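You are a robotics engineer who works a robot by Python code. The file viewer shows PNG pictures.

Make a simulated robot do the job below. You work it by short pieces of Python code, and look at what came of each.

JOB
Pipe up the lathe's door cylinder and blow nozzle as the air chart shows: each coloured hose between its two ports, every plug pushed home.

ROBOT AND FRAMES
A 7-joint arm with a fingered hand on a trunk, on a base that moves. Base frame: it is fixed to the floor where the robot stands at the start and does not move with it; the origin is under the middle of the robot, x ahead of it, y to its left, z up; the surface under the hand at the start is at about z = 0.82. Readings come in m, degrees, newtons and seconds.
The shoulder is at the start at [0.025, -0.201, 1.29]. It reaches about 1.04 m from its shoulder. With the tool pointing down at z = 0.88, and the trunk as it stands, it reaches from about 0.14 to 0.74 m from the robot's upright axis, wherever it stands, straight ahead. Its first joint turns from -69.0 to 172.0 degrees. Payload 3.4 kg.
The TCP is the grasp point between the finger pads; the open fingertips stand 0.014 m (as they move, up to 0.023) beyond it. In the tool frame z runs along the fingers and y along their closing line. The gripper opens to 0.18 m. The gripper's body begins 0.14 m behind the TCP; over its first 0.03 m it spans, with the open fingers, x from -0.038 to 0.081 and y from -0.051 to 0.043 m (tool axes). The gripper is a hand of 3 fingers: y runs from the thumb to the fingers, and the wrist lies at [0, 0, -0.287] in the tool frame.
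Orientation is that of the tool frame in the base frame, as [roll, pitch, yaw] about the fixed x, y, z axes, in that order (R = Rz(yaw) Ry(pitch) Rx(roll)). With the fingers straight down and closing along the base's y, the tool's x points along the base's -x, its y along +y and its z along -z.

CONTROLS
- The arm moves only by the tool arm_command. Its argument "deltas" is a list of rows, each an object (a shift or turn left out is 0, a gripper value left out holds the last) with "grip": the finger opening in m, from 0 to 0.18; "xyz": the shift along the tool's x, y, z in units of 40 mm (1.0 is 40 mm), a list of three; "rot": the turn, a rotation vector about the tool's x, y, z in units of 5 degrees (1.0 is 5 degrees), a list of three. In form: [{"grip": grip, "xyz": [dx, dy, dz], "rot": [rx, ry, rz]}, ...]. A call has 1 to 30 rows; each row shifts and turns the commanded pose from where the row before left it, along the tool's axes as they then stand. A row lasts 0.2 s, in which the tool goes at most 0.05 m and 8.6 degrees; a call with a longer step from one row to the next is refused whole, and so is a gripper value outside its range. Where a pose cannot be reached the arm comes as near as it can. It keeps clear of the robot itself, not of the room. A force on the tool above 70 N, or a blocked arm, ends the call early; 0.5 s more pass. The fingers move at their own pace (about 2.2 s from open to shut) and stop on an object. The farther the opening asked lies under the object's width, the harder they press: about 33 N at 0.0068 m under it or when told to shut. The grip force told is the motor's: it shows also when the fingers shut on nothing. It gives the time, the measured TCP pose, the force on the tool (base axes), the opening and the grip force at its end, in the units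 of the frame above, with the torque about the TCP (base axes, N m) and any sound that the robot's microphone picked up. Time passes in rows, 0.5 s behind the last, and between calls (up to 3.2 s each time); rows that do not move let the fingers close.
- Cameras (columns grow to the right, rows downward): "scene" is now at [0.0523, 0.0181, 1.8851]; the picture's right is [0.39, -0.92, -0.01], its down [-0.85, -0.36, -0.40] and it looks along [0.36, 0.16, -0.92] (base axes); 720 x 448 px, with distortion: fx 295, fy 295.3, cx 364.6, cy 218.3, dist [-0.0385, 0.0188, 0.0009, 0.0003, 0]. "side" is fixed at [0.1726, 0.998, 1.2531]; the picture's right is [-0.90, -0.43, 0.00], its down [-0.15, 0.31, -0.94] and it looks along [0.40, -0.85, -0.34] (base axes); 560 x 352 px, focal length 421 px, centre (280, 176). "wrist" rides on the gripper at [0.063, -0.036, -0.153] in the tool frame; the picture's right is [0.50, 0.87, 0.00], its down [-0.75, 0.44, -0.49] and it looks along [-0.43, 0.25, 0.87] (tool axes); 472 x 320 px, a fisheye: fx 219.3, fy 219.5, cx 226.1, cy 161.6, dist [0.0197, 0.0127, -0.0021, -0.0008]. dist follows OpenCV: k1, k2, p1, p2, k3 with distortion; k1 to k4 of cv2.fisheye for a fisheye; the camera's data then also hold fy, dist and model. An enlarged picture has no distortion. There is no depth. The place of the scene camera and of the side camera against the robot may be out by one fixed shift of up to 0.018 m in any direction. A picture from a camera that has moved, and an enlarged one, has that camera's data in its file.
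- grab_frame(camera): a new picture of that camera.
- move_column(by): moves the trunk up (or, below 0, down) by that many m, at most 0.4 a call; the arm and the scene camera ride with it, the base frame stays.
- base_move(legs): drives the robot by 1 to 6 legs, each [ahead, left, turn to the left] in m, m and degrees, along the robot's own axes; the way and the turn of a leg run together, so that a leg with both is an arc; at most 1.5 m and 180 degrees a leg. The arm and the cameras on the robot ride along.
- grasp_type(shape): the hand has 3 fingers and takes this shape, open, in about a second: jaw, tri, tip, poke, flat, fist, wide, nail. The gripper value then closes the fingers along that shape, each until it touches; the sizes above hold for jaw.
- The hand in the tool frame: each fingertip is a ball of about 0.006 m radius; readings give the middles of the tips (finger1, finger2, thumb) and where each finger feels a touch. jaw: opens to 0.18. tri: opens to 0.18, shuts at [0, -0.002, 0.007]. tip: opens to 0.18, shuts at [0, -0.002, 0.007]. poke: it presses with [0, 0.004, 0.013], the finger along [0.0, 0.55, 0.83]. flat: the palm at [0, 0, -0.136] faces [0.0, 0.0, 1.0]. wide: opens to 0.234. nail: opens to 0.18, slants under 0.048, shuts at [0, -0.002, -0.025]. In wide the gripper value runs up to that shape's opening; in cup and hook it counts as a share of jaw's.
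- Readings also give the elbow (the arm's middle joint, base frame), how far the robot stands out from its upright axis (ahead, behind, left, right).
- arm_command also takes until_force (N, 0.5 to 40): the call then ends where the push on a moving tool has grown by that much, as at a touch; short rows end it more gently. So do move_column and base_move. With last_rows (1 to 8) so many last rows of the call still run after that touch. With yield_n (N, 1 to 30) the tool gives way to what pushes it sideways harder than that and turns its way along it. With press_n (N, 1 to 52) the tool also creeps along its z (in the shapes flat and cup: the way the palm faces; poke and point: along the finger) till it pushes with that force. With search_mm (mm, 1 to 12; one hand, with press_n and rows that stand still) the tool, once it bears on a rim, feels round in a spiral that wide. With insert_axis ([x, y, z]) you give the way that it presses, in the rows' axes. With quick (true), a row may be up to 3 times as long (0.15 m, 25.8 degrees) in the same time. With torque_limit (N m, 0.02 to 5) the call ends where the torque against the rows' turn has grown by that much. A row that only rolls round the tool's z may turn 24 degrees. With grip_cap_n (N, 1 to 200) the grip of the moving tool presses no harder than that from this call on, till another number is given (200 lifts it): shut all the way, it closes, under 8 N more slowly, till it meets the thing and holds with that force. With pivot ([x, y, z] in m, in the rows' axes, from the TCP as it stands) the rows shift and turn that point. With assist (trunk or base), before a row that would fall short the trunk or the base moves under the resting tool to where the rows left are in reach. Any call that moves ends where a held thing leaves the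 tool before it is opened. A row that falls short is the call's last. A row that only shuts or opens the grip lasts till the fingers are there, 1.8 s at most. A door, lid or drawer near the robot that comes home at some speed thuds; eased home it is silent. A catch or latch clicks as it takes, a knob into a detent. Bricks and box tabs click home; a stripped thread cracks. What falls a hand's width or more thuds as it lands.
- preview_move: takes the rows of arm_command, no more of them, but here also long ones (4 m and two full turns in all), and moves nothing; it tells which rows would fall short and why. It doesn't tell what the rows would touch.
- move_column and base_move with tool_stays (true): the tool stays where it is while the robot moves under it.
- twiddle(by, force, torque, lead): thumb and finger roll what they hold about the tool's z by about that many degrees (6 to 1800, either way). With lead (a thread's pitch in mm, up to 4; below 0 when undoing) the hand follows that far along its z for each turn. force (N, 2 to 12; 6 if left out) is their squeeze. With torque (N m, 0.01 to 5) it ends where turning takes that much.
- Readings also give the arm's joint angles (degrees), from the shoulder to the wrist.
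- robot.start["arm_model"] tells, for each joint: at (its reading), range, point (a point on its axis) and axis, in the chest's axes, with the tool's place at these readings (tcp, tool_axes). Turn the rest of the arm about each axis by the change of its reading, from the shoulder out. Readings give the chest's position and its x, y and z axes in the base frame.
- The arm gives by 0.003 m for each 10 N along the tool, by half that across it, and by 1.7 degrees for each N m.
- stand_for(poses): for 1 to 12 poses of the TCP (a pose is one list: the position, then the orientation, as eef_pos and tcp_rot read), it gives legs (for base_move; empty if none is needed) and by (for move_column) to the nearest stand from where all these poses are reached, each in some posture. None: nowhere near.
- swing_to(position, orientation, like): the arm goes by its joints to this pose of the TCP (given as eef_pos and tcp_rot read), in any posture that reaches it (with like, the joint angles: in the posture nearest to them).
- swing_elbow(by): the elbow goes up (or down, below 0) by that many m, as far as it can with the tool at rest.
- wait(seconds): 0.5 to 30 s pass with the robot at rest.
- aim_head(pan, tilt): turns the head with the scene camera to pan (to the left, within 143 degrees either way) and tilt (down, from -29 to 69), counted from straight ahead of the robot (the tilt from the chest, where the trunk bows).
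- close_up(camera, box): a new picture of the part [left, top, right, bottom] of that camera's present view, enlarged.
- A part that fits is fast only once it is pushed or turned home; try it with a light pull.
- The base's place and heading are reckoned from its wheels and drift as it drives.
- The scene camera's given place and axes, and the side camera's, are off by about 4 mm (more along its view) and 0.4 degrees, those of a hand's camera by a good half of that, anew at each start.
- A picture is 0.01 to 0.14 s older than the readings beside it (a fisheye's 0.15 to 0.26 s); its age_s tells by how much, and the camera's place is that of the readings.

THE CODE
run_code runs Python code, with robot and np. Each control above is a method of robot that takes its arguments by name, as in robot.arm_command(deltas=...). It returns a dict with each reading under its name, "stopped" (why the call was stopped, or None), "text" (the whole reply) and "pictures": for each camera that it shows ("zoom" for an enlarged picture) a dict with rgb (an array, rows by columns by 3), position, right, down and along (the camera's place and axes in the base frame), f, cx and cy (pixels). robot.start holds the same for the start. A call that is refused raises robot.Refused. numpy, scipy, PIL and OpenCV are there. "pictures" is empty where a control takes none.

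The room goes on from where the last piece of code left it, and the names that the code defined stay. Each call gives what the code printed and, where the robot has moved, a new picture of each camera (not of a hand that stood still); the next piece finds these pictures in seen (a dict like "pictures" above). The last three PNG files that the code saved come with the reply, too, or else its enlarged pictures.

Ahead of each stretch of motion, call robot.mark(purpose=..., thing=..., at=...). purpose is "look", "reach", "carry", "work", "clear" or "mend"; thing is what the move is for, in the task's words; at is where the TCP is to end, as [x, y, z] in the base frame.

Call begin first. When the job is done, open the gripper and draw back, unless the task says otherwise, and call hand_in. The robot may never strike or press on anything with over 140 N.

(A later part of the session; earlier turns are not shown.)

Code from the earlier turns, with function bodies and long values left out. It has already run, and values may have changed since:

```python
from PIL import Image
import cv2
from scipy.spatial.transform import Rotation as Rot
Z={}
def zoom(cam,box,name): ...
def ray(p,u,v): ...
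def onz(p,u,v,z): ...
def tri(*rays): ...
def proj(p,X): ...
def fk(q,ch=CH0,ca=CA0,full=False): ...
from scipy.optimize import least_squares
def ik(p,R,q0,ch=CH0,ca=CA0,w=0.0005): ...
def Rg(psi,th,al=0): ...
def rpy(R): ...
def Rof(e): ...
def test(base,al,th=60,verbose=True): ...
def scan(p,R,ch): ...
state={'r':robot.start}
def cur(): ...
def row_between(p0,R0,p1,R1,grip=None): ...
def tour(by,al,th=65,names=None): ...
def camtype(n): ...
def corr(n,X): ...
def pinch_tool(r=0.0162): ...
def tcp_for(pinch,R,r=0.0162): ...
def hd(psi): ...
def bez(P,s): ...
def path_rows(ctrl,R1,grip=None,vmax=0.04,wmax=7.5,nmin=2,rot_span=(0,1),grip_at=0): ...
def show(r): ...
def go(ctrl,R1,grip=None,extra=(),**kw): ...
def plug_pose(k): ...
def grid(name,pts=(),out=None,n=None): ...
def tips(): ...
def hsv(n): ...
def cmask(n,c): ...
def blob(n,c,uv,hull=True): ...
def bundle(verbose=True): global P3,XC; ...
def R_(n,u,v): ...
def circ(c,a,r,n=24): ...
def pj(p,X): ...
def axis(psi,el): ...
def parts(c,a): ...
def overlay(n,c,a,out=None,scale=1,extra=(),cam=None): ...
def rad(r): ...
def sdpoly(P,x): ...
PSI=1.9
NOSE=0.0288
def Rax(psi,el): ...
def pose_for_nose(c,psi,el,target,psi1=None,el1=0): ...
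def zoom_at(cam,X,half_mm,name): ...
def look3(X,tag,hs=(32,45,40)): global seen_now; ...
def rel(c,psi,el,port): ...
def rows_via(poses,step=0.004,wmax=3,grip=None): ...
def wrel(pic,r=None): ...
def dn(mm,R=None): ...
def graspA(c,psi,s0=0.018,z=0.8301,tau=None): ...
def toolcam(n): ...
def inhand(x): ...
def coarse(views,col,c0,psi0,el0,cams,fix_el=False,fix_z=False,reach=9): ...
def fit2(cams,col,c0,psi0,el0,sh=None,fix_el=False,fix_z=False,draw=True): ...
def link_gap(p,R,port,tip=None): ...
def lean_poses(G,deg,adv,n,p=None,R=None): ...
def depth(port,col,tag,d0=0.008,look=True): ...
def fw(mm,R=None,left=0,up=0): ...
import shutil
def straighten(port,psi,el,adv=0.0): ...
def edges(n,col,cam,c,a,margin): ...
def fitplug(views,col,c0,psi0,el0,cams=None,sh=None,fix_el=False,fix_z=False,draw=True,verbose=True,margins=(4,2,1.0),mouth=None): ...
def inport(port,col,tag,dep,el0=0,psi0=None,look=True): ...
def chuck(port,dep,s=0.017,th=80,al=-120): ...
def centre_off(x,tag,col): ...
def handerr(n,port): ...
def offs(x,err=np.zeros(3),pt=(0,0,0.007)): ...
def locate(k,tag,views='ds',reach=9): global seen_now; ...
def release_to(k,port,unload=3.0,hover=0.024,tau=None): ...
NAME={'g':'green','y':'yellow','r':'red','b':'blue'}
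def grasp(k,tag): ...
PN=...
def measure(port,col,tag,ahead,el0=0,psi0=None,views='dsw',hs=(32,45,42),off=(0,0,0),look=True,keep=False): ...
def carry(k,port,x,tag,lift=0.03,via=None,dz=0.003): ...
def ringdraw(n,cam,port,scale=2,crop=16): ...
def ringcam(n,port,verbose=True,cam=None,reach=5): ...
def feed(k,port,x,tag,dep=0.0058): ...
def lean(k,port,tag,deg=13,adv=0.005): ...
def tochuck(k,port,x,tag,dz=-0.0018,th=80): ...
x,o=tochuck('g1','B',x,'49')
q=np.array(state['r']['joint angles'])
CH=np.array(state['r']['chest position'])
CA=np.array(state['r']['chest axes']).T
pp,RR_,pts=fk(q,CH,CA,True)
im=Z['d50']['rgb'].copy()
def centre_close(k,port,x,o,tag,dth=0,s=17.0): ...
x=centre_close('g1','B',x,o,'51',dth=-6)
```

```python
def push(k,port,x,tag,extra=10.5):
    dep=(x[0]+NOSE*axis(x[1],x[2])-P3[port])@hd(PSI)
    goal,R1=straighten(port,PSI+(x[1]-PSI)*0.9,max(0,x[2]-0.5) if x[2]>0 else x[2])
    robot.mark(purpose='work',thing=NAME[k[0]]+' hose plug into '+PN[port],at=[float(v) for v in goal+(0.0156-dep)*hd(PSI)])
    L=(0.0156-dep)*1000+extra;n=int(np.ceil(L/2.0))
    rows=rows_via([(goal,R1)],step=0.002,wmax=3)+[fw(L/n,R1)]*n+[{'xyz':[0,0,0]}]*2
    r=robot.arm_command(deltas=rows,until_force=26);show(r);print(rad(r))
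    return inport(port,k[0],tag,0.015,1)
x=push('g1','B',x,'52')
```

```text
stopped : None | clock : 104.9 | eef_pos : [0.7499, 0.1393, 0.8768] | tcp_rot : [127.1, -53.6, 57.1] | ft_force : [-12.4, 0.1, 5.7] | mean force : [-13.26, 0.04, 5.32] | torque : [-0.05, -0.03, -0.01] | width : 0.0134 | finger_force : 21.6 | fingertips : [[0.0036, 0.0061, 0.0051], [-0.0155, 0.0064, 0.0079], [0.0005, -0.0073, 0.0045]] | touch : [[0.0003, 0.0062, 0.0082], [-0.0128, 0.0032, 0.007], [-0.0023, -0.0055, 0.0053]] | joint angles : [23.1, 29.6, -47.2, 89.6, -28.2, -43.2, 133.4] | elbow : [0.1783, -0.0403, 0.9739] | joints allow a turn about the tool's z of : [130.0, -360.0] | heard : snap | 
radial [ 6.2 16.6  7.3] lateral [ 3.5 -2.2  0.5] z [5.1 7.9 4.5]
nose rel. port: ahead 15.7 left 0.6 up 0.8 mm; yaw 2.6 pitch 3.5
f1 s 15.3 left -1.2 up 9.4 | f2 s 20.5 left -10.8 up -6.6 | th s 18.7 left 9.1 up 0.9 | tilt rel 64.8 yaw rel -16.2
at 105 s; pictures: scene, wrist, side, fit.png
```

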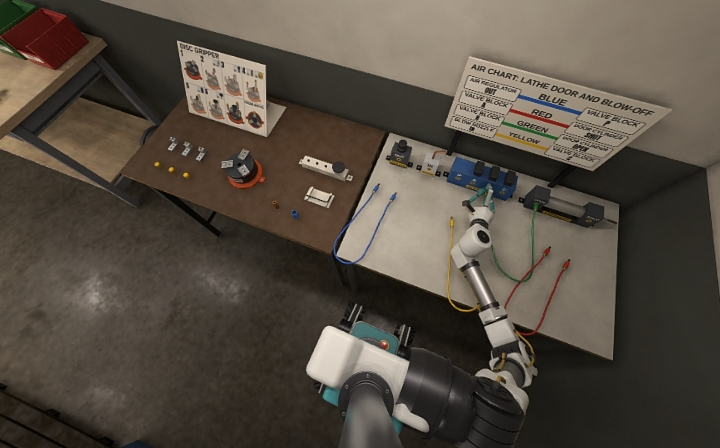

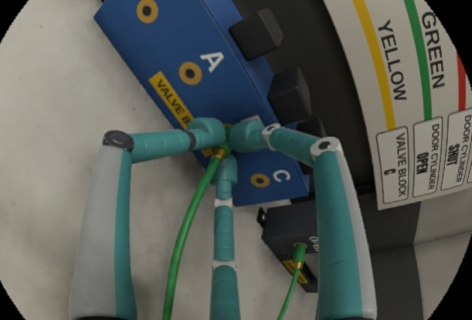

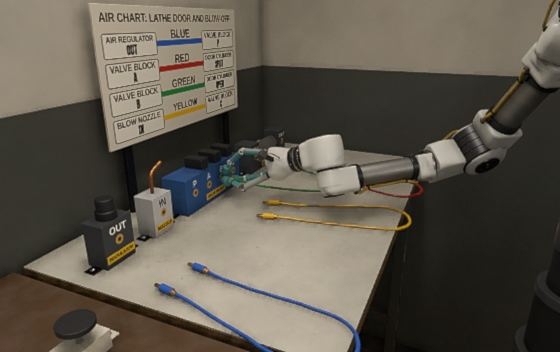

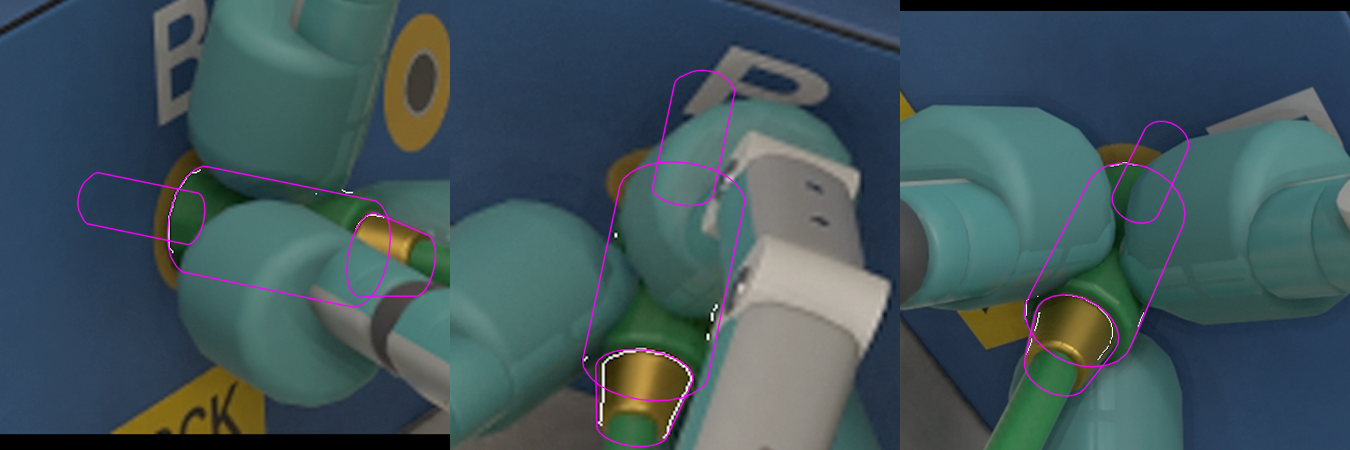

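```python
def pull(k,port,tag,mm,up=0):
    p,R=cur()
    robot.mark(purpose='work',thing=NAME[k[0]]+' hose plug in '+PN[port]+' (light pull)',at=[float(v) for v in p-0.003*hd(PSI)])
    n=4;r=robot.arm_command(deltas=[fw(-mm/n,up=up/n)]*n+[{'xyz':[0,0,0]}]*3);show(r);print(rad(r))
    return inport(port,k[0],tag,0.0155,1)
x=pull('g1','B','53',11.5,up=-1.5);shutil.copy('fit.png','fit0.png')
x=locate('y2','54',views='d')
```

```text
stopped : None | clock : 106.4 | eef_pos : [0.7497, 0.1399, 0.8769] | tcp_rot : [126.5, -53.9, 57.7] | ft_force : [6.2, 1.9, 5.5] | mean force : [5.94, 2.53, 5.88] | torque : [0.02, -0.15, 0.02] | width : 0.013 | finger_force : 22.1 | fingertips : [[0.0046, 0.006, 0.0046], [-0.0143, 0.0074, 0.0079], [0.0005, -0.0073, 0.0045]] | touch : [[0.0012, 0.0054, 0.0071], [-0.0125, 0.0048, 0.0066], [-0.0016, -0.005, 0.0047]] | joint angles : [22.6, 30.2, -47.4, 90.2, -29.2, -42.9, 134.6] | elbow : [0.1737, -0.0447, 0.9751] | joints allow a turn about the tool's z of : [130.0, -360.0] | 
radial [ 7.  16.1  7.3] lateral [ 2.9 -0.7  0.5] z [4.6 7.9 4.5]
nose rel. port: ahead 15.5 left 0.3 up 1.0 mm; yaw 2.0 pitch 3.8
f1 s 15.3 left -0.0 up 10.3 | f2 s 19.7 left -10.5 up -5.2 | th s 18.7 left 9.7 up 1.0 | tilt rel 65.2 yaw rel -17.6
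plug [0.6156 0.1442 0.8298] psi 17.4 el -0.0 shifts [ 0. -0.] n [105] cost 8.0
at 106 s; pictures: scene, wrist, side, fit0.png, fit.png
```

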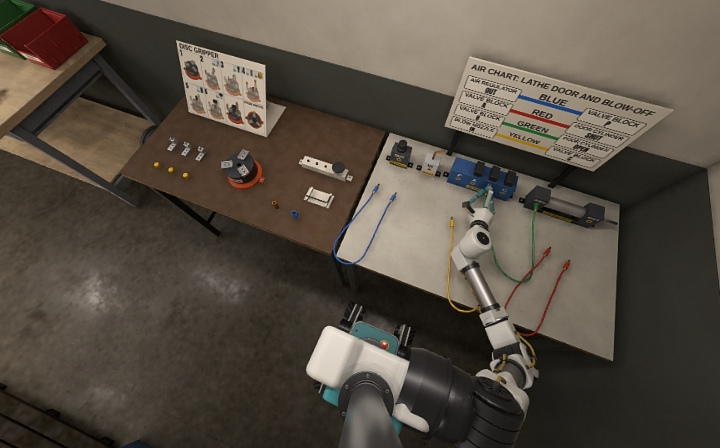

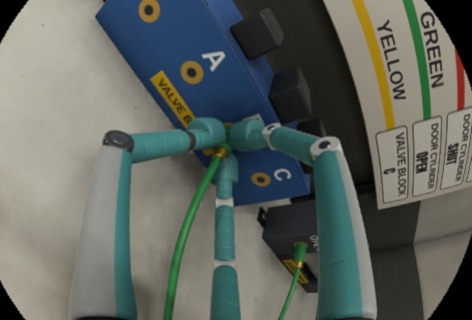

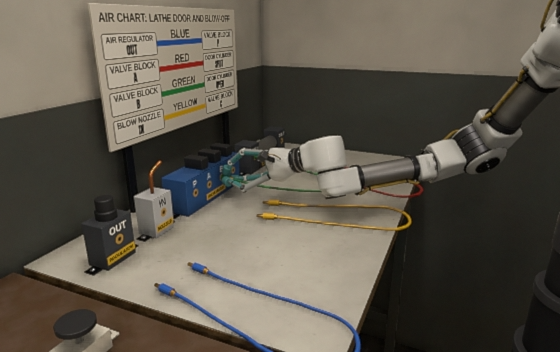

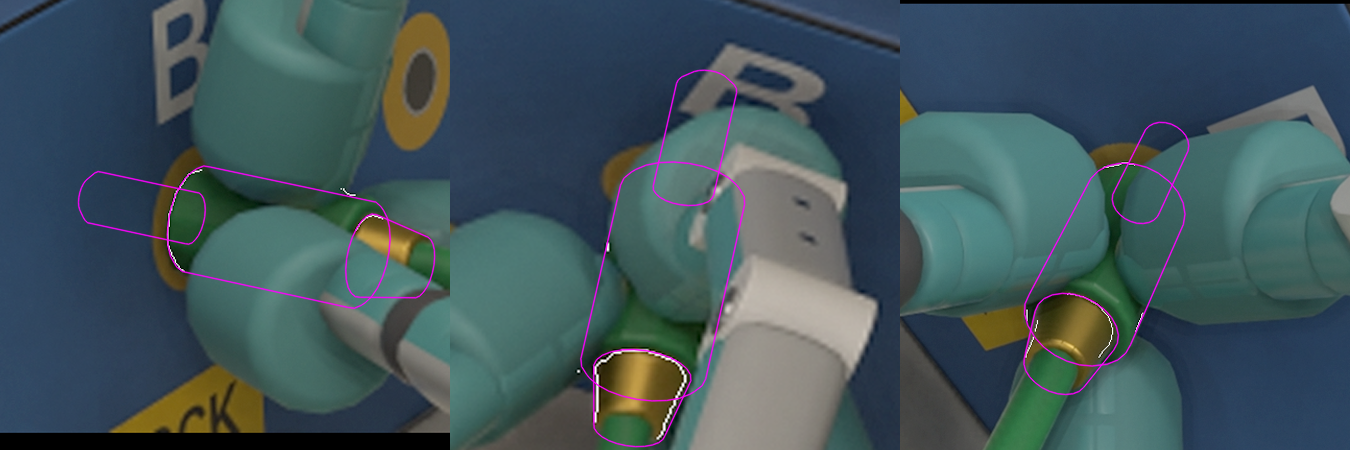

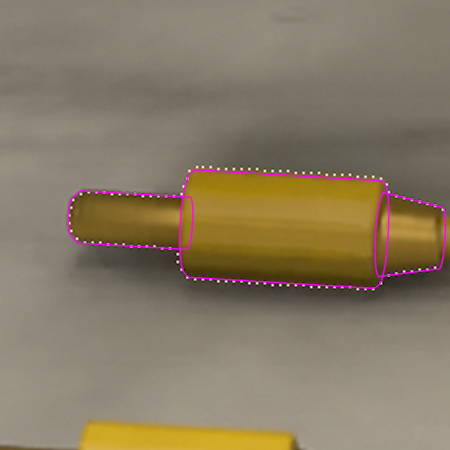

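```python
release_to('y2','B',unload=2.5)
x=locate('y2','55',views='w');inhand(x)
```

```text
every row is in reach
stopped : None | clock : 110.1 | eef_pos : [0.6117, 0.1375, 0.8624] | tcp_rot : [-179.9, -11.9, 17.4] | ft_force : [0.4, 1.5, -0.7] | torque : [-0.01, -0.01, -0.01] | width : 0.0344 | finger_force : 0.1 | fingertips : [[0.0197, 0.011, 0.0067], [-0.0207, 0.0108, 0.0071], [-0.0002, -0.0227, 0.0064]] | joint angles : [38.6, 32.2, -41.7, 104.8, 44.0, -99.5, 117.4] | elbow : [0.2502, -0.0591, 1.0385] | joints allow a turn about the tool's z of : [110.0, -310.0] | 
  rows 12 err mm [ 0.8 -0.   1.5] rot err [0.06 0.12 0.02]
radial [22.6 23.3 22.7] lateral [-0.3 -1.  -0.2] z [6.7 7.1 6.4]
plug [0.6183 0.1426 0.8298] psi 18.0 el 0.0 shifts [0. 0.] n [102] cost 7.0
f1 s 0.3 left -14.0 up 30.1 | f2 s 39.8 left -13.4 up 21.4 | th s 19.5 left 19.9 up 26.3 | tilt rel 11.9 yaw rel 0.6
at 110 s; pictures: scene, wrist, side, fit.png
```

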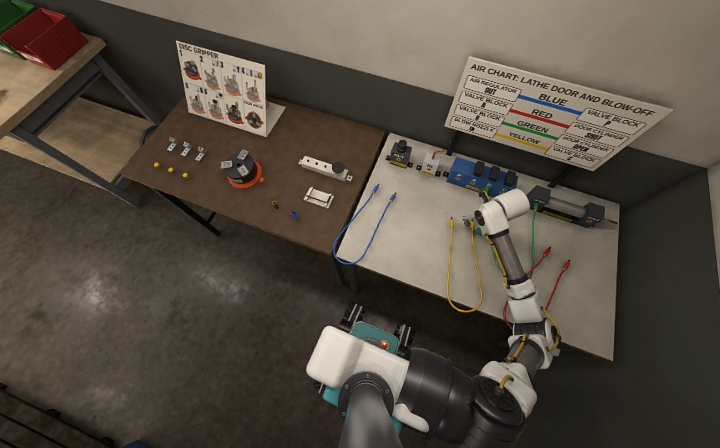

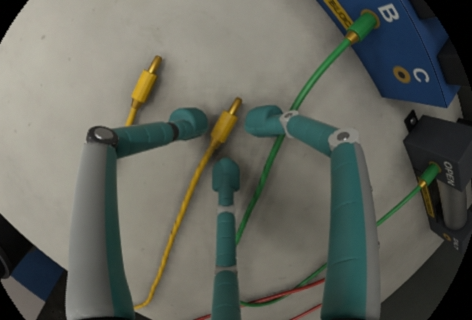

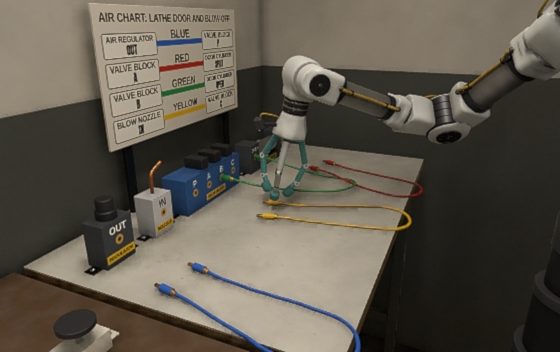

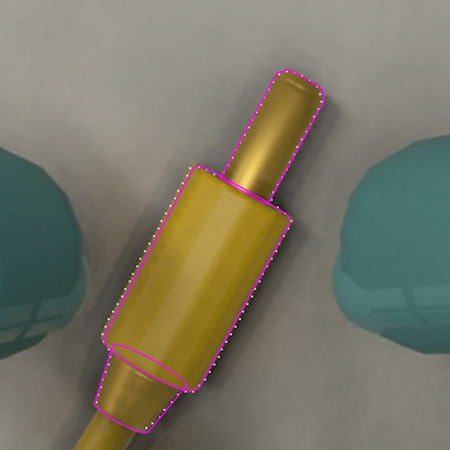

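```python
x=grasp('y2','56')
```

```text
stopped : stopped in row 8: the force on the tool changed by as much as was asked; the commanded pose now lies on the row's line, as far along as the tool got | clock : 112.3 | eef_pos : [0.6131, 0.1348, 0.8378] | tcp_rot : [-180.0, -11.8, 17.8] | ft_force : [1.0, -1.0, 0.9] | torque : [-0.03, 0.01, 0.01] | width : 0.0279 | finger_force : 0.2 | fingertips : [[0.0181, 0.011, 0.0068], [-0.018, 0.0113, 0.0072], [0.0003, -0.0194, 0.0072]] | touch : [None, [-0.0191, 0.0065, 0.0135], None] | joint angles : [37.2, 32.0, -42.3, 102.5, 42.7, -96.5, 115.7] | elbow : [0.2464, -0.0578, 1.0302] | joints allow a turn about the tool's z of : [110.0, -310.0] | stopped in row 8 : the force on the tool changed by as much as was asked; the commanded pose now lies on the row's line, as far along as the tool got | 
radial [21.2 21.2 19.4] lateral [0.5 0.8 0.3] z [6.8 7.2 7.2]
stopped : None | clock : 114.6 | eef_pos : [0.6125, 0.1355, 0.8374] | tcp_rot : [-180.0, -11.9, 17.8] | ft_force : [-0.2, -1.0, 3.5] | mean force : [-0.64, -0.5, 3.05] | torque : [-0.02, -0.02, 0.0] | width : 0.0134 | finger_force : 5.9 | fingertips : [[0.0103, 0.0069, 0.0074], [-0.0102, 0.007, 0.0081], [-0.0009, -0.0141, 0.007]] | touch : [[0.0101, 0.0025, 0.0106], [-0.0093, 0.0026, 0.0083], [-0.0001, -0.0098, 0.0082]] | joint angles : [37.1, 32.0, -42.3, 102.5, 42.6, -96.3, 115.7] | elbow : [0.2464, -0.0578, 1.0302] | joints allow a turn about the tool's z of : [110.0, -310.0] | 
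radial [12.4 12.3 14.1] lateral [ 0.8  1.  -0.9] z [7.4 8.1 7. ]
plug [0.6184 0.1417 0.8298] psi 21.7 el -0.0 shifts [0. 0.] n [117] cost 4.1
f1 s 9.6 left -11.2 up 2.5 | f2 s 29.5 left -10.0 up -2.4 | th s 19.2 left 10.5 up 0.6 | tilt rel 11.9 yaw rel 4.0
at 115 s; pictures: scene, wrist, side, fit.png
```

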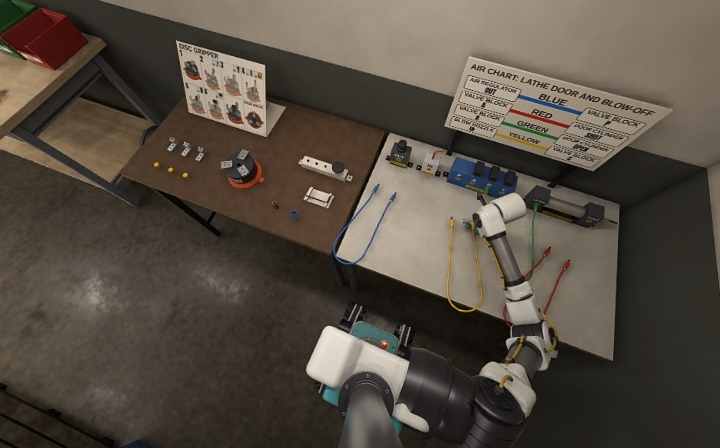

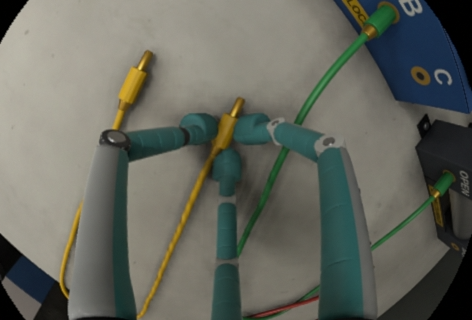

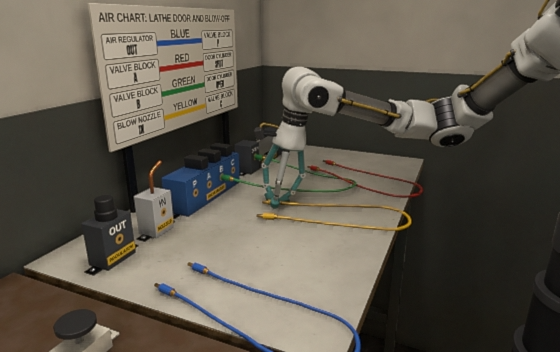

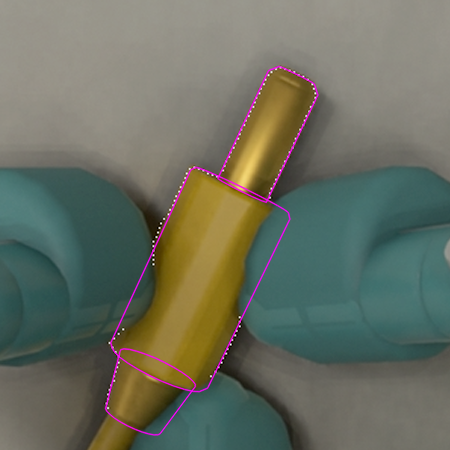

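```python
x,cams=carry('y2','C',(x[0],x[1]+2.5,0),'57',lift=0.05,dz=0.0035)
```

```text
every row is in reach
stopped : None | clock : 117.2 | eef_pos : [0.7299, 0.0735, 0.8808] | tcp_rot : [179.8, -11.9, -4.3] | ft_force : [0.2, -0.2, -0.2] | torque : [-0.02, 0.02, 0.0] | width : 0.0133 | finger_force : 6.2 | fingertips : [[0.0103, 0.0069, 0.0074], [-0.0102, 0.007, 0.0081], [0.0006, -0.0142, 0.0081]] | touch : [[0.0098, 0.0032, 0.0113], [-0.0099, 0.0033, 0.008], [0.0002, -0.0098, 0.0082]] | joint angles : [52.3, 24.4, -41.0, 76.0, 40.1, -95.8, 122.8] | elbow : [0.3249, -0.0104, 1.0846] | joints allow a turn about the tool's z of : [90.0, -310.0] | 
  rows 12 err mm [-0.2  0.1 -2.6] rot err [-0.2   0.02  0.2 ]
radial [12.4 12.3 14.2] lateral [0.8 1.  0.6] z [7.4 8.1 8.1]
d57 ring shift mm [ 0.34 -0.06] score 0.76
s57 no ring
w57 ring shift mm [ 2.86 -2.39] score 0.62
plug [0.7358 0.0791 0.873 ] psi 0.7 el -1.1 shifts [-0.   0.   0.9 -0.3 -0.6  0.8] n [161, 165, 114] cost 22.7
nose rel. port: ahead -10.0 left 1.7 up 0.1 mm; yaw -1.2 pitch -1.1
f1 s 8.1 left -13.4 up 2.8 | f2 s 27.8 left -11.8 up -2.4 | th s 15.5 left 8.4 up -0.0 | tilt rel 12.9 yaw rel 5.2
at 117 s; pictures: scene, wrist, side, fit.png
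```

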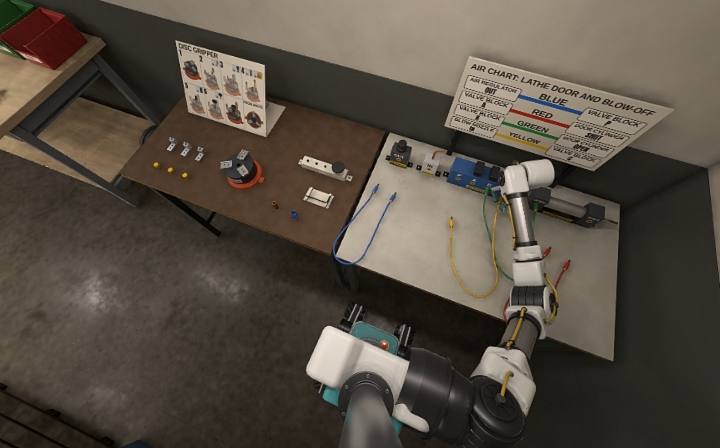

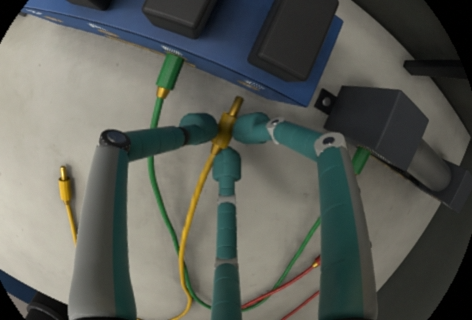

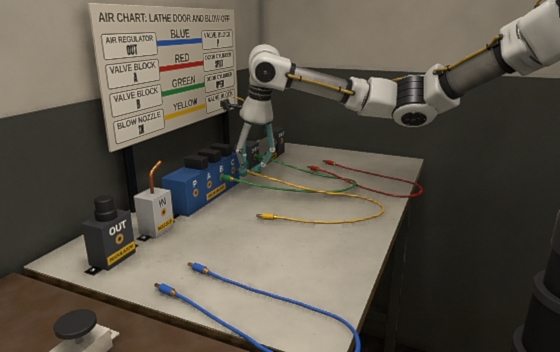

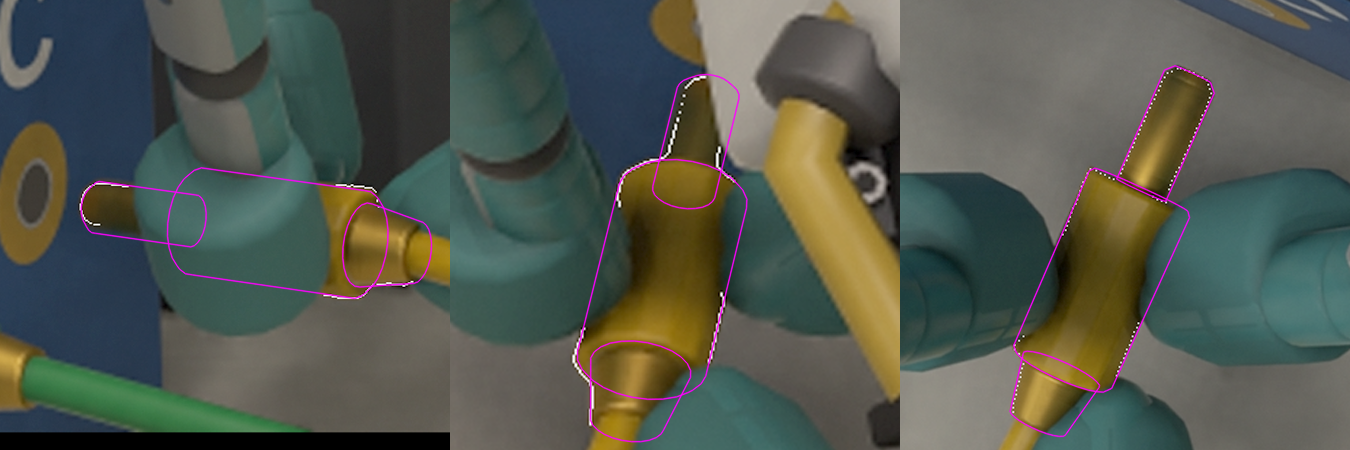

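```python
def dep_of(x,port): return (x[0]+NOSE*axis(x[1],x[2])-P3[port])@hd(PSI)
x=feed('y2','C',x,'58',dep=0.0052);shutil.copy('fit.png','fit0.png')
if dep_of(x,'C')>0.003 and abs(x[2])<5 and abs(x[1]-PSI)<5: x=lean('y2','C','59',deg=14,adv=0.0055)
```

```text
stopped : stopped in row 10: the force on the tool changed by as much as was asked; the commanded pose now lies on the row's line, as far along as the tool got | clock : 119.6 | eef_pos : [0.7432, 0.0713, 0.8804] | tcp_rot : [179.9, -13.3, -3.2] | ft_force : [-1.7, 0.7, 1.2] | mean force : [-4.84, -0.72, 0.09] | torque : [0.01, -0.08, 0.02] | width : 0.0137 | finger_force : 6.2 | fingertips : [[0.0102, 0.006, 0.0067], [-0.0102, 0.007, 0.0081], [0.0011, -0.0137, 0.0072]] | touch : [[0.0096, 0.0024, 0.0107], [-0.0094, 0.0028, 0.0081], [-0.0002, -0.0099, 0.0086]] | joint angles : [53.1, 24.0, -41.2, 73.6, 39.7, -93.3, 120.8] | elbow : [0.3263, -0.005, 1.0883] | joints allow a turn about the tool's z of : [90.0, -310.0] | stopped in row 10 : the force on the tool changed by as much as was asked; the commanded pose now lies on the row's line, as far along as the tool got | 
radial [11.8 12.3 13.7] lateral [0.1 1.  1.1] z [6.7 8.1 7.2]
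gaps [14.3, 0.1, -0.9]
nose rel. port: ahead 3.7 left -0.0 up -0.0 mm; yaw 1.2 pitch 0.3
f1 s 8.9 left -12.2 up 4.0 | f2 s 28.5 left -11.1 up -1.9 | th s 15.5 left 8.3 up 1.5 | tilt rel 12.9 yaw rel 6.5
stopped : None | clock : 121.2 | eef_pos : [0.7473, 0.071, 0.8792] | tcp_rot : [-178.7, -27.1, -3.4] | ft_force : [-3.4, 0.3, 0.9] | mean force : [-3.68, 0.05, -0.4] | torque : [0.01, 0.0, 0.02] | width : 0.015 | finger_force : 6.1 | fingertips : [[0.0086, 0.0061, 0.0057], [-0.0115, 0.0069, 0.0071], [0.0011, -0.0137, 0.0072]] | touch : [[0.0099, 0.0021, 0.0131], [-0.0103, 0.003, 0.0085], [-0.0002, -0.0097, 0.008]] | joint angles : [43.0, 28.8, -38.9, 87.6, 31.4, -83.0, 125.4] | elbow : [0.2771, -0.0403, 1.0493] | joints allow a turn about the tool's z of : [100.0, -330.0] | 
radial [10.5 13.4 13.7] lateral [1.  0.2 1.1] z [5.7 7.1 7.2]
gaps [11.3, 5.4, 7.7]
nose rel. port: ahead 7.8 left 0.2 up 0.3 mm; yaw 1.5 pitch 3.5
f1 s 9.8 left -12.6 up 6.8 | f2 s 27.7 left -11.3 up -2.5 | th s 13.9 left 7.8 up 2.7 | tilt rel 23.6 yaw rel 6.8
at 121 s; pictures: scene, wrist, side, fit0.png, fit.png
```

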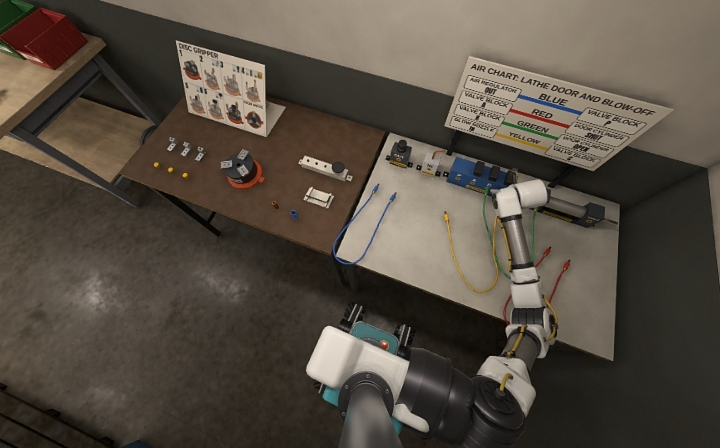

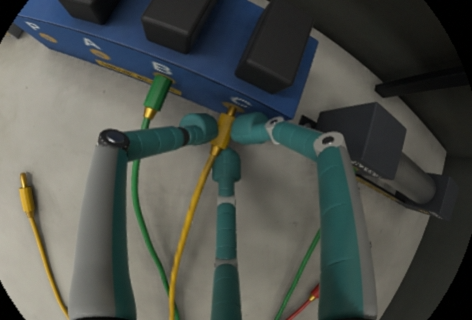

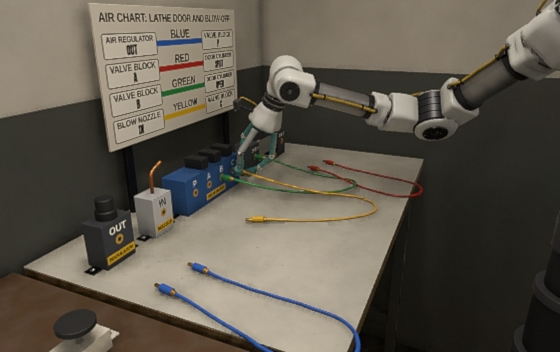

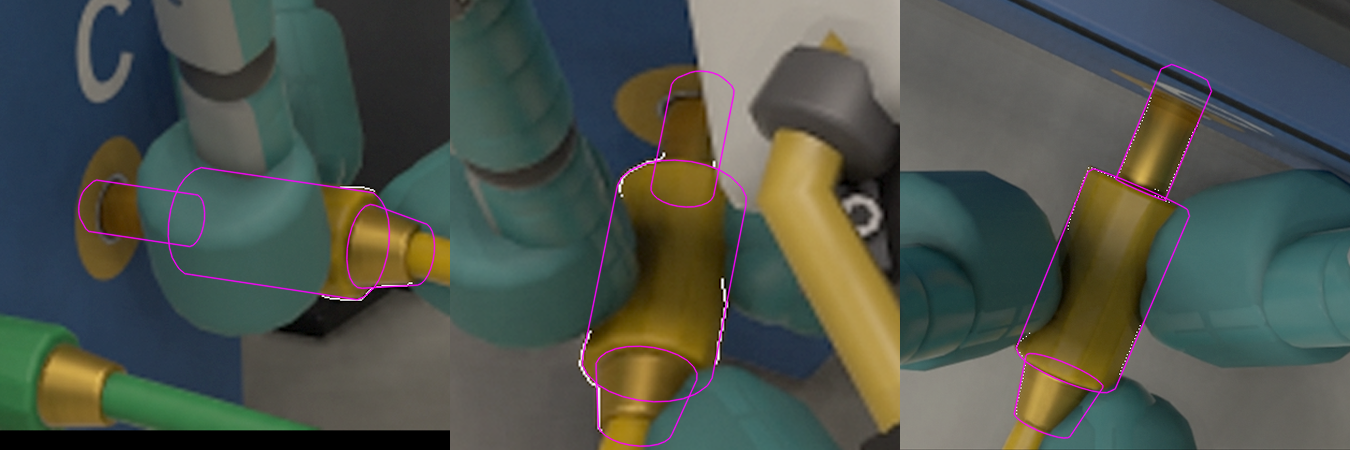

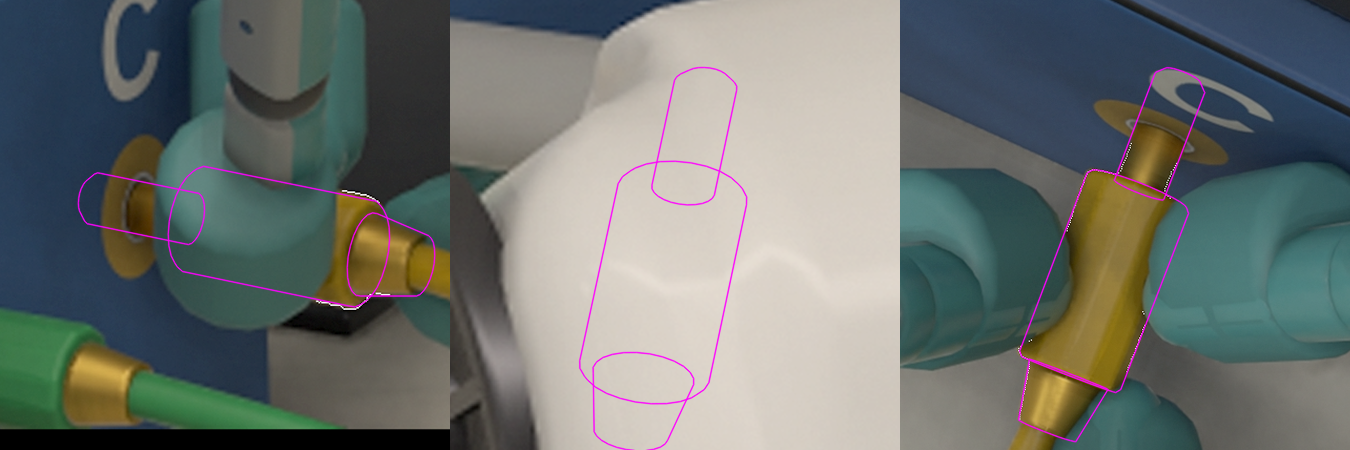

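```python
def housing():
    r=state['r'];q=np.array(r['joint angles']);ch=np.array(r['chest position']);ca=np.array(r['chest axes']).T
    pp,RR_,pts=fk(q,ch,ca,True);p,R=cur();w=p-0.287*R[:,2]
    fa=pts[4]-pts[3];ax=np.cross(R[:,2],pts[5]-pts[3]);ax/=np.linalg.norm(ax)
    print('wrist z %.3f, housing lowest >= %.3f'%(w[2],w[2]-0.085*abs(ax[2])-0.032*np.sqrt(1-ax[2]**2)))
x,o=tochuck('y2','C',x,'60',dz=-0.0033,th=78);housing()
```

```text
every row is in reach
stopped : None | clock : 125.0 | eef_pos : [0.7422, 0.0785, 0.8725] | tcp_rot : [113.3, -57.9, 71.8] | ft_force : [-0.8, 0.0, 0.7] | torque : [0.03, 0.04, 0.02] | width : 0.032 | finger_force : 0.1 | fingertips : [[0.019, 0.0104, 0.0074], [-0.0191, 0.0107, 0.007], [-0.0011, -0.0223, 0.0073]] | joint angles : [11.7, 28.1, -29.3, 83.9, -49.8, -20.9, 143.6] | elbow : [0.1171, -0.0384, 0.9544] | joints allow a turn about the tool's z of : [160.0, -360.0] | 
radial [21.7 21.9 22.3] lateral [-0.5 -0.3 -1.1] z [7.4 7.  7.3]
nose rel. port: ahead 8.1 left 0.2 up 0.3 mm; yaw 0.7 pitch 2.9
f1 s 11.8 left 2.2 up 21.0 | f2 s 21.0 left -17.0 up -10.7 | th s 20.4 left 20.6 up -11.6 | tilt rel 74.9 yaw rel -26.9
hand err [-0.2088 -0.424  -0.0048] centre s,left,up [18.0912  1.337   0.1549]
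wrist z 0.933, housing lowest >= 0.843
at 125 s; pictures: scene, wrist, side, fit.png
```

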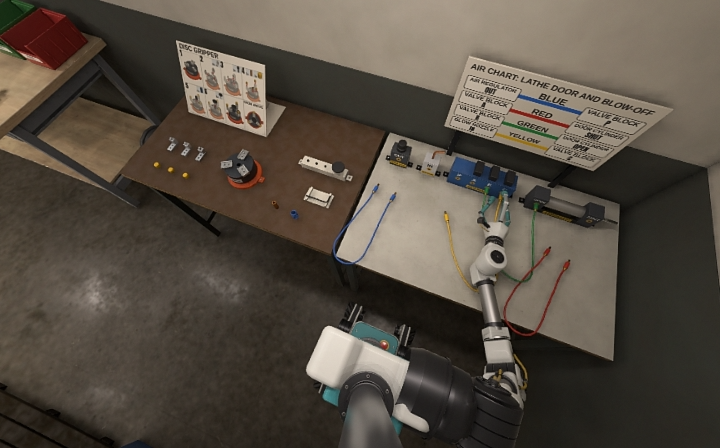

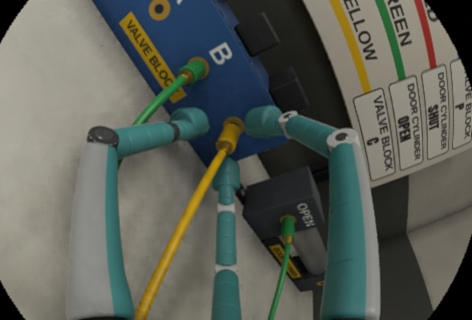

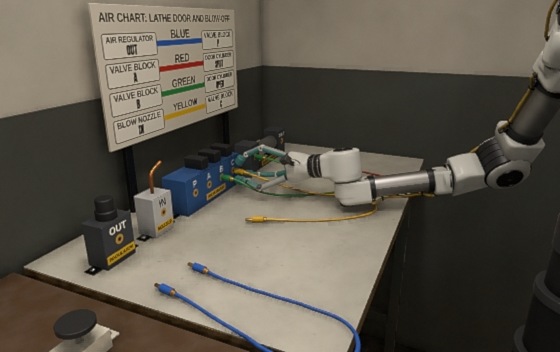

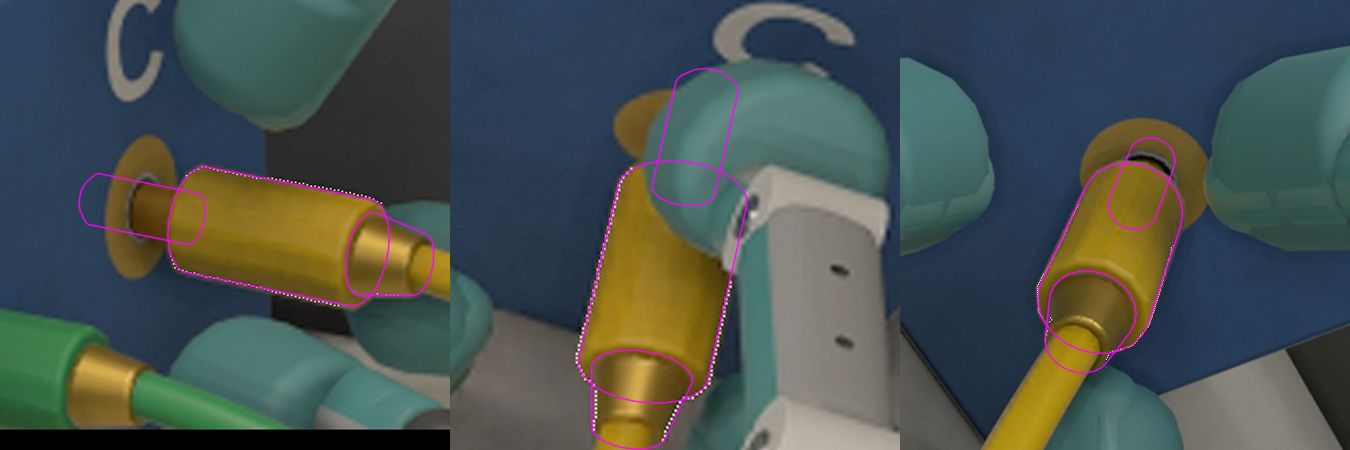

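```python
def handerr2(n,x,col):
    cam=toolcam(n);c=x[0].copy();a=axis(x[1],x[2]);s=cam['f']/np.linalg.norm(c-cam['position'])/1000;d=np.zeros(2)
    for margin in (4,2,1):
        cm=dict(cam);cm['cx']+=d[0]*s;cm['cy']+=d[1]*s
        E,_=edges(n,col,cm,c,a,margin);pr=[pj(cam,P) for P in parts(c,a)]
        def res(d):
            o=np.zeros(len(E))
            for k in range(3):
                m=E[:,2]==k
                if m.any():o[m]=sdpoly(pr[k]+d*s,E[m,:2])
            return o/s/(0.3 if margin<1.5 else 0.8)
        d=least_squares(res,d,loss='cauchy',jac=lambda d:np.array([(res(d+0.02*e)-res(d-0.02*e))/0.04 for e in np.eye(2)]).T).x
    return -(d[0]*cam['right']+d[1]*cam['down'])/1000
def handerr(n,port): return handerr2(n,LASTX[0],LASTX[1])
LASTX=[x,'y'];e=handerr2('w60',x,'y');o=offs(x,e);print(e*1000,o)
_inport=inport
def inport(port,col,*a_,**k_):
    x=_inport(port,col,*a_,**k_);LASTX[:]=[x,col];return x
def centre_close(k,port,x,o,tag,dth=0,s=17.0,low=0.5):
    p,R=cur();G=p+R@np.array([0,0,0.007]);a=hd(PSI);l=hd(PSI+90)
    dR=Rot.from_rotvec(-l*np.radians(dth)).as_matrix()
    d=(a*(o[0]-s)+l*(-o[1]-0.3)+np.array([0,0,-low-o[2]]))/1000
    goal=G+d+dR@(p-G)
    robot.mark(purpose='reach',thing=NAME[k[0]]+' hose plug in '+PN[port],at=[float(v) for v in goal])
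    rows=rows_via([(goal,dR@R)],step=0.002,wmax=3)
    for q in rows:q['grip']=0.024
    r=robot.arm_command(deltas=rows+[{'grip':0.0},{'grip':0.0},{'grip':0.0},{'grip':0.0}],grip_cap_n=22);show(r);print(rad(r))
    return inport(port,k[0],tag,dep_of(x,port),3)
x=centre_close('y2','C',x,o,'61')
```

```text
[-0.0993 -0.407   0.192 ] [17.9711  1.349   0.3459]
stopped : None | clock : 127.1 | eef_pos : [0.7422, 0.0751, 0.8711] | tcp_rot : [113.0, -57.9, 71.8] | ft_force : [0.6, -1.2, 1.8] | mean force : [0.0, -0.29, 1.3] | torque : [0.0, -0.03, 0.0] | width : 0.0166 | finger_force : 22.3 | fingertips : [[0.0091, 0.0054, 0.0049], [-0.0094, 0.0065, 0.0058], [0.0, -0.0103, 0.0054]] | touch : [[0.006, 0.0043, 0.0061], [-0.0058, 0.0042, 0.0062], [0.0002, -0.0085, 0.0051]] | joint angles : [11.7, 27.7, -28.8, 83.3, -50.5, -20.3, 143.9] | elbow : [0.1219, -0.0378, 0.9514] | joints allow a turn about the tool's z of : [170.0, -360.0] | 
radial [10.6 11.4 10.3] lateral [0.1 0.9 0. ] z [4.9 5.8 5.4]
nose rel. port: ahead 8.4 left 0.2 up 0.2 mm; yaw -0.7 pitch 1.9
f1 s 17.8 left -2.7 up 9.0 | f2 s 20.6 left -12.9 up -6.3 | th s 21.2 left 6.3 up -6.4 | tilt rel 76.1 yaw rel -31.5
at 127 s; pictures: scene, wrist, side, fit.png
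```

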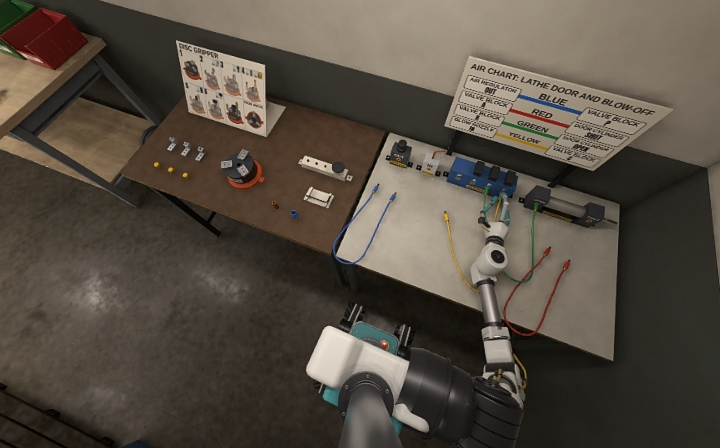

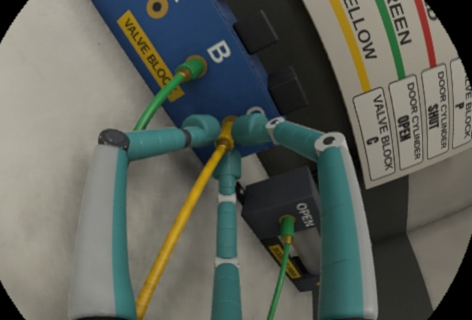

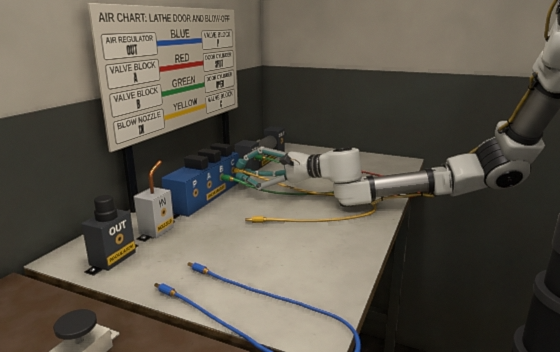

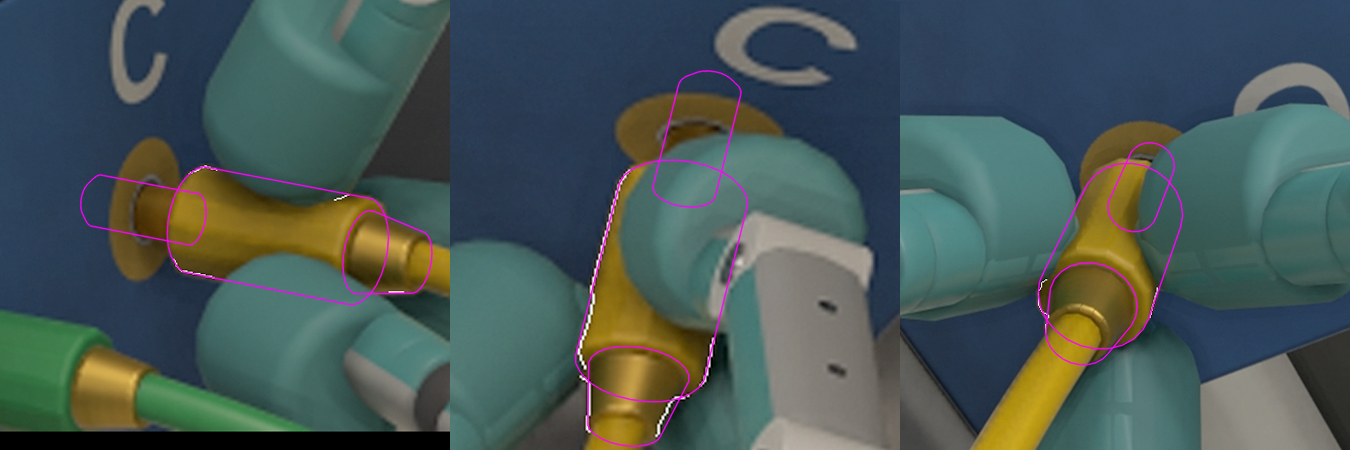

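```python
def push(k,port,x,tag,extra=10.0):
    dep=dep_of(x,port);p,R=cur()
    up=float(np.clip(np.radians(x[2]-1.5)*27,-1,1.5));left=float(np.clip(np.radians(x[1]-PSI)*27*0.7,-1.5,1.5))
    robot.mark(purpose='work',thing=NAME[k[0]]+' hose plug into '+PN[port],at=[float(v) for v in p+(0.0156-dep)*hd(PSI)])
    L=(0.0156-dep)*1000+extra-1;n=int(np.ceil(L/2.0))
    rows=[fw(1.0,left=left,up=up)]+[fw(L/n,up=-0.5/n)]*n+[{'xyz':[0,0,0]}]*2
    r=robot.arm_command(deltas=rows,until_force=26);show(r);print(rad(r))
    return inport(port,k[0],tag,0.015,1),r
def finish(k,port,x,tag):
    x,r=push(k,port,x,tag+'a');shutil.copy('fit.png','fit0.png')
    F=-np.array(r.get('mean force',r['ft_force']))@hd(PSI)
    if 'snap' in str(r.get('heard','')) and dep_of(x,port)>0.0145:
        x=pull(k,port,tag+'b',F*0.5+4.0)
    return x
x=finish('y2','C',x,'62')
```

```text
stopped : None | clock : 129.7 | eef_pos : [0.7526, 0.0754, 0.8704] | tcp_rot : [113.1, -57.9, 71.9] | ft_force : [-18.6, -1.1, 3.4] | mean force : [-18.44, -2.27, 4.04] | torque : [0.01, -0.01, 0.08] | width : 0.0179 | finger_force : 21.8 | fingertips : [[0.0085, 0.0057, 0.0053], [-0.0094, 0.0065, 0.0058], [0.0, -0.0103, 0.0054]] | touch : [[0.0054, 0.0036, 0.006], [-0.0059, 0.0029, 0.0043], [-0.0004, -0.0082, 0.0048]] | joint angles : [13.4, 26.8, -28.8, 81.0, -50.0, -19.3, 143.2] | elbow : [0.1296, -0.0289, 0.9524] | joints allow a turn about the tool's z of : [170.0, -360.0] | heard : snap | 
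radial [10.2 11.4 10.3] lateral [0.7 0.9 0. ] z [5.3 5.8 5.4]
nose rel. port: ahead 16.1 left 0.1 up -0.1 mm; yaw 0.2 pitch 0.6
f1 s 15.0 left -2.7 up 7.4 | f2 s 17.9 left -12.3 up -7.5 | th s 18.2 left 6.9 up -7.6 | tilt rel 77.4 yaw rel -28.5
stopped : None | clock : 131.2 | eef_pos : [0.751, 0.0755, 0.8713] | tcp_rot : [113.0, -58.0, 71.8] | ft_force : [6.9, -0.1, 0.7] | mean force : [5.92, -0.74, 0.54] | torque : [0.0, 0.02, -0.01] | width : 0.0171 | finger_force : 21.9 | fingertips : [[0.0092, 0.006, 0.0058], [-0.0094, 0.0065, 0.0058], [0.0, -0.0103, 0.0054]] | touch : [[0.0059, 0.0037, 0.0064], [-0.0058, 0.0039, 0.0062], [-0.0003, -0.0068, 0.0053]] | joint angles : [12.8, 27.6, -29.3, 82.2, -50.7, -20.2, 144.5] | elbow : [0.1263, -0.0375, 0.9521] | joints allow a turn about the tool's z of : [170.0, -360.0] | 
radial [11.  11.4 10.3] lateral [0.6 0.9 0. ] z [5.8 5.8 5.4]
nose rel. port: ahead 17.8 left 1.3 up 2.1 mm; yaw 4.0 pitch 9.5
f1 s 16.5 left -1.4 up 11.9 | f2 s 23.0 left -10.8 up -2.8 | th s 22.0 left 8.4 up -3.1 | tilt rel 68.1 yaw rel -18.5
at 131 s; pictures: scene, wrist, side, fit0.png, fit.png
```

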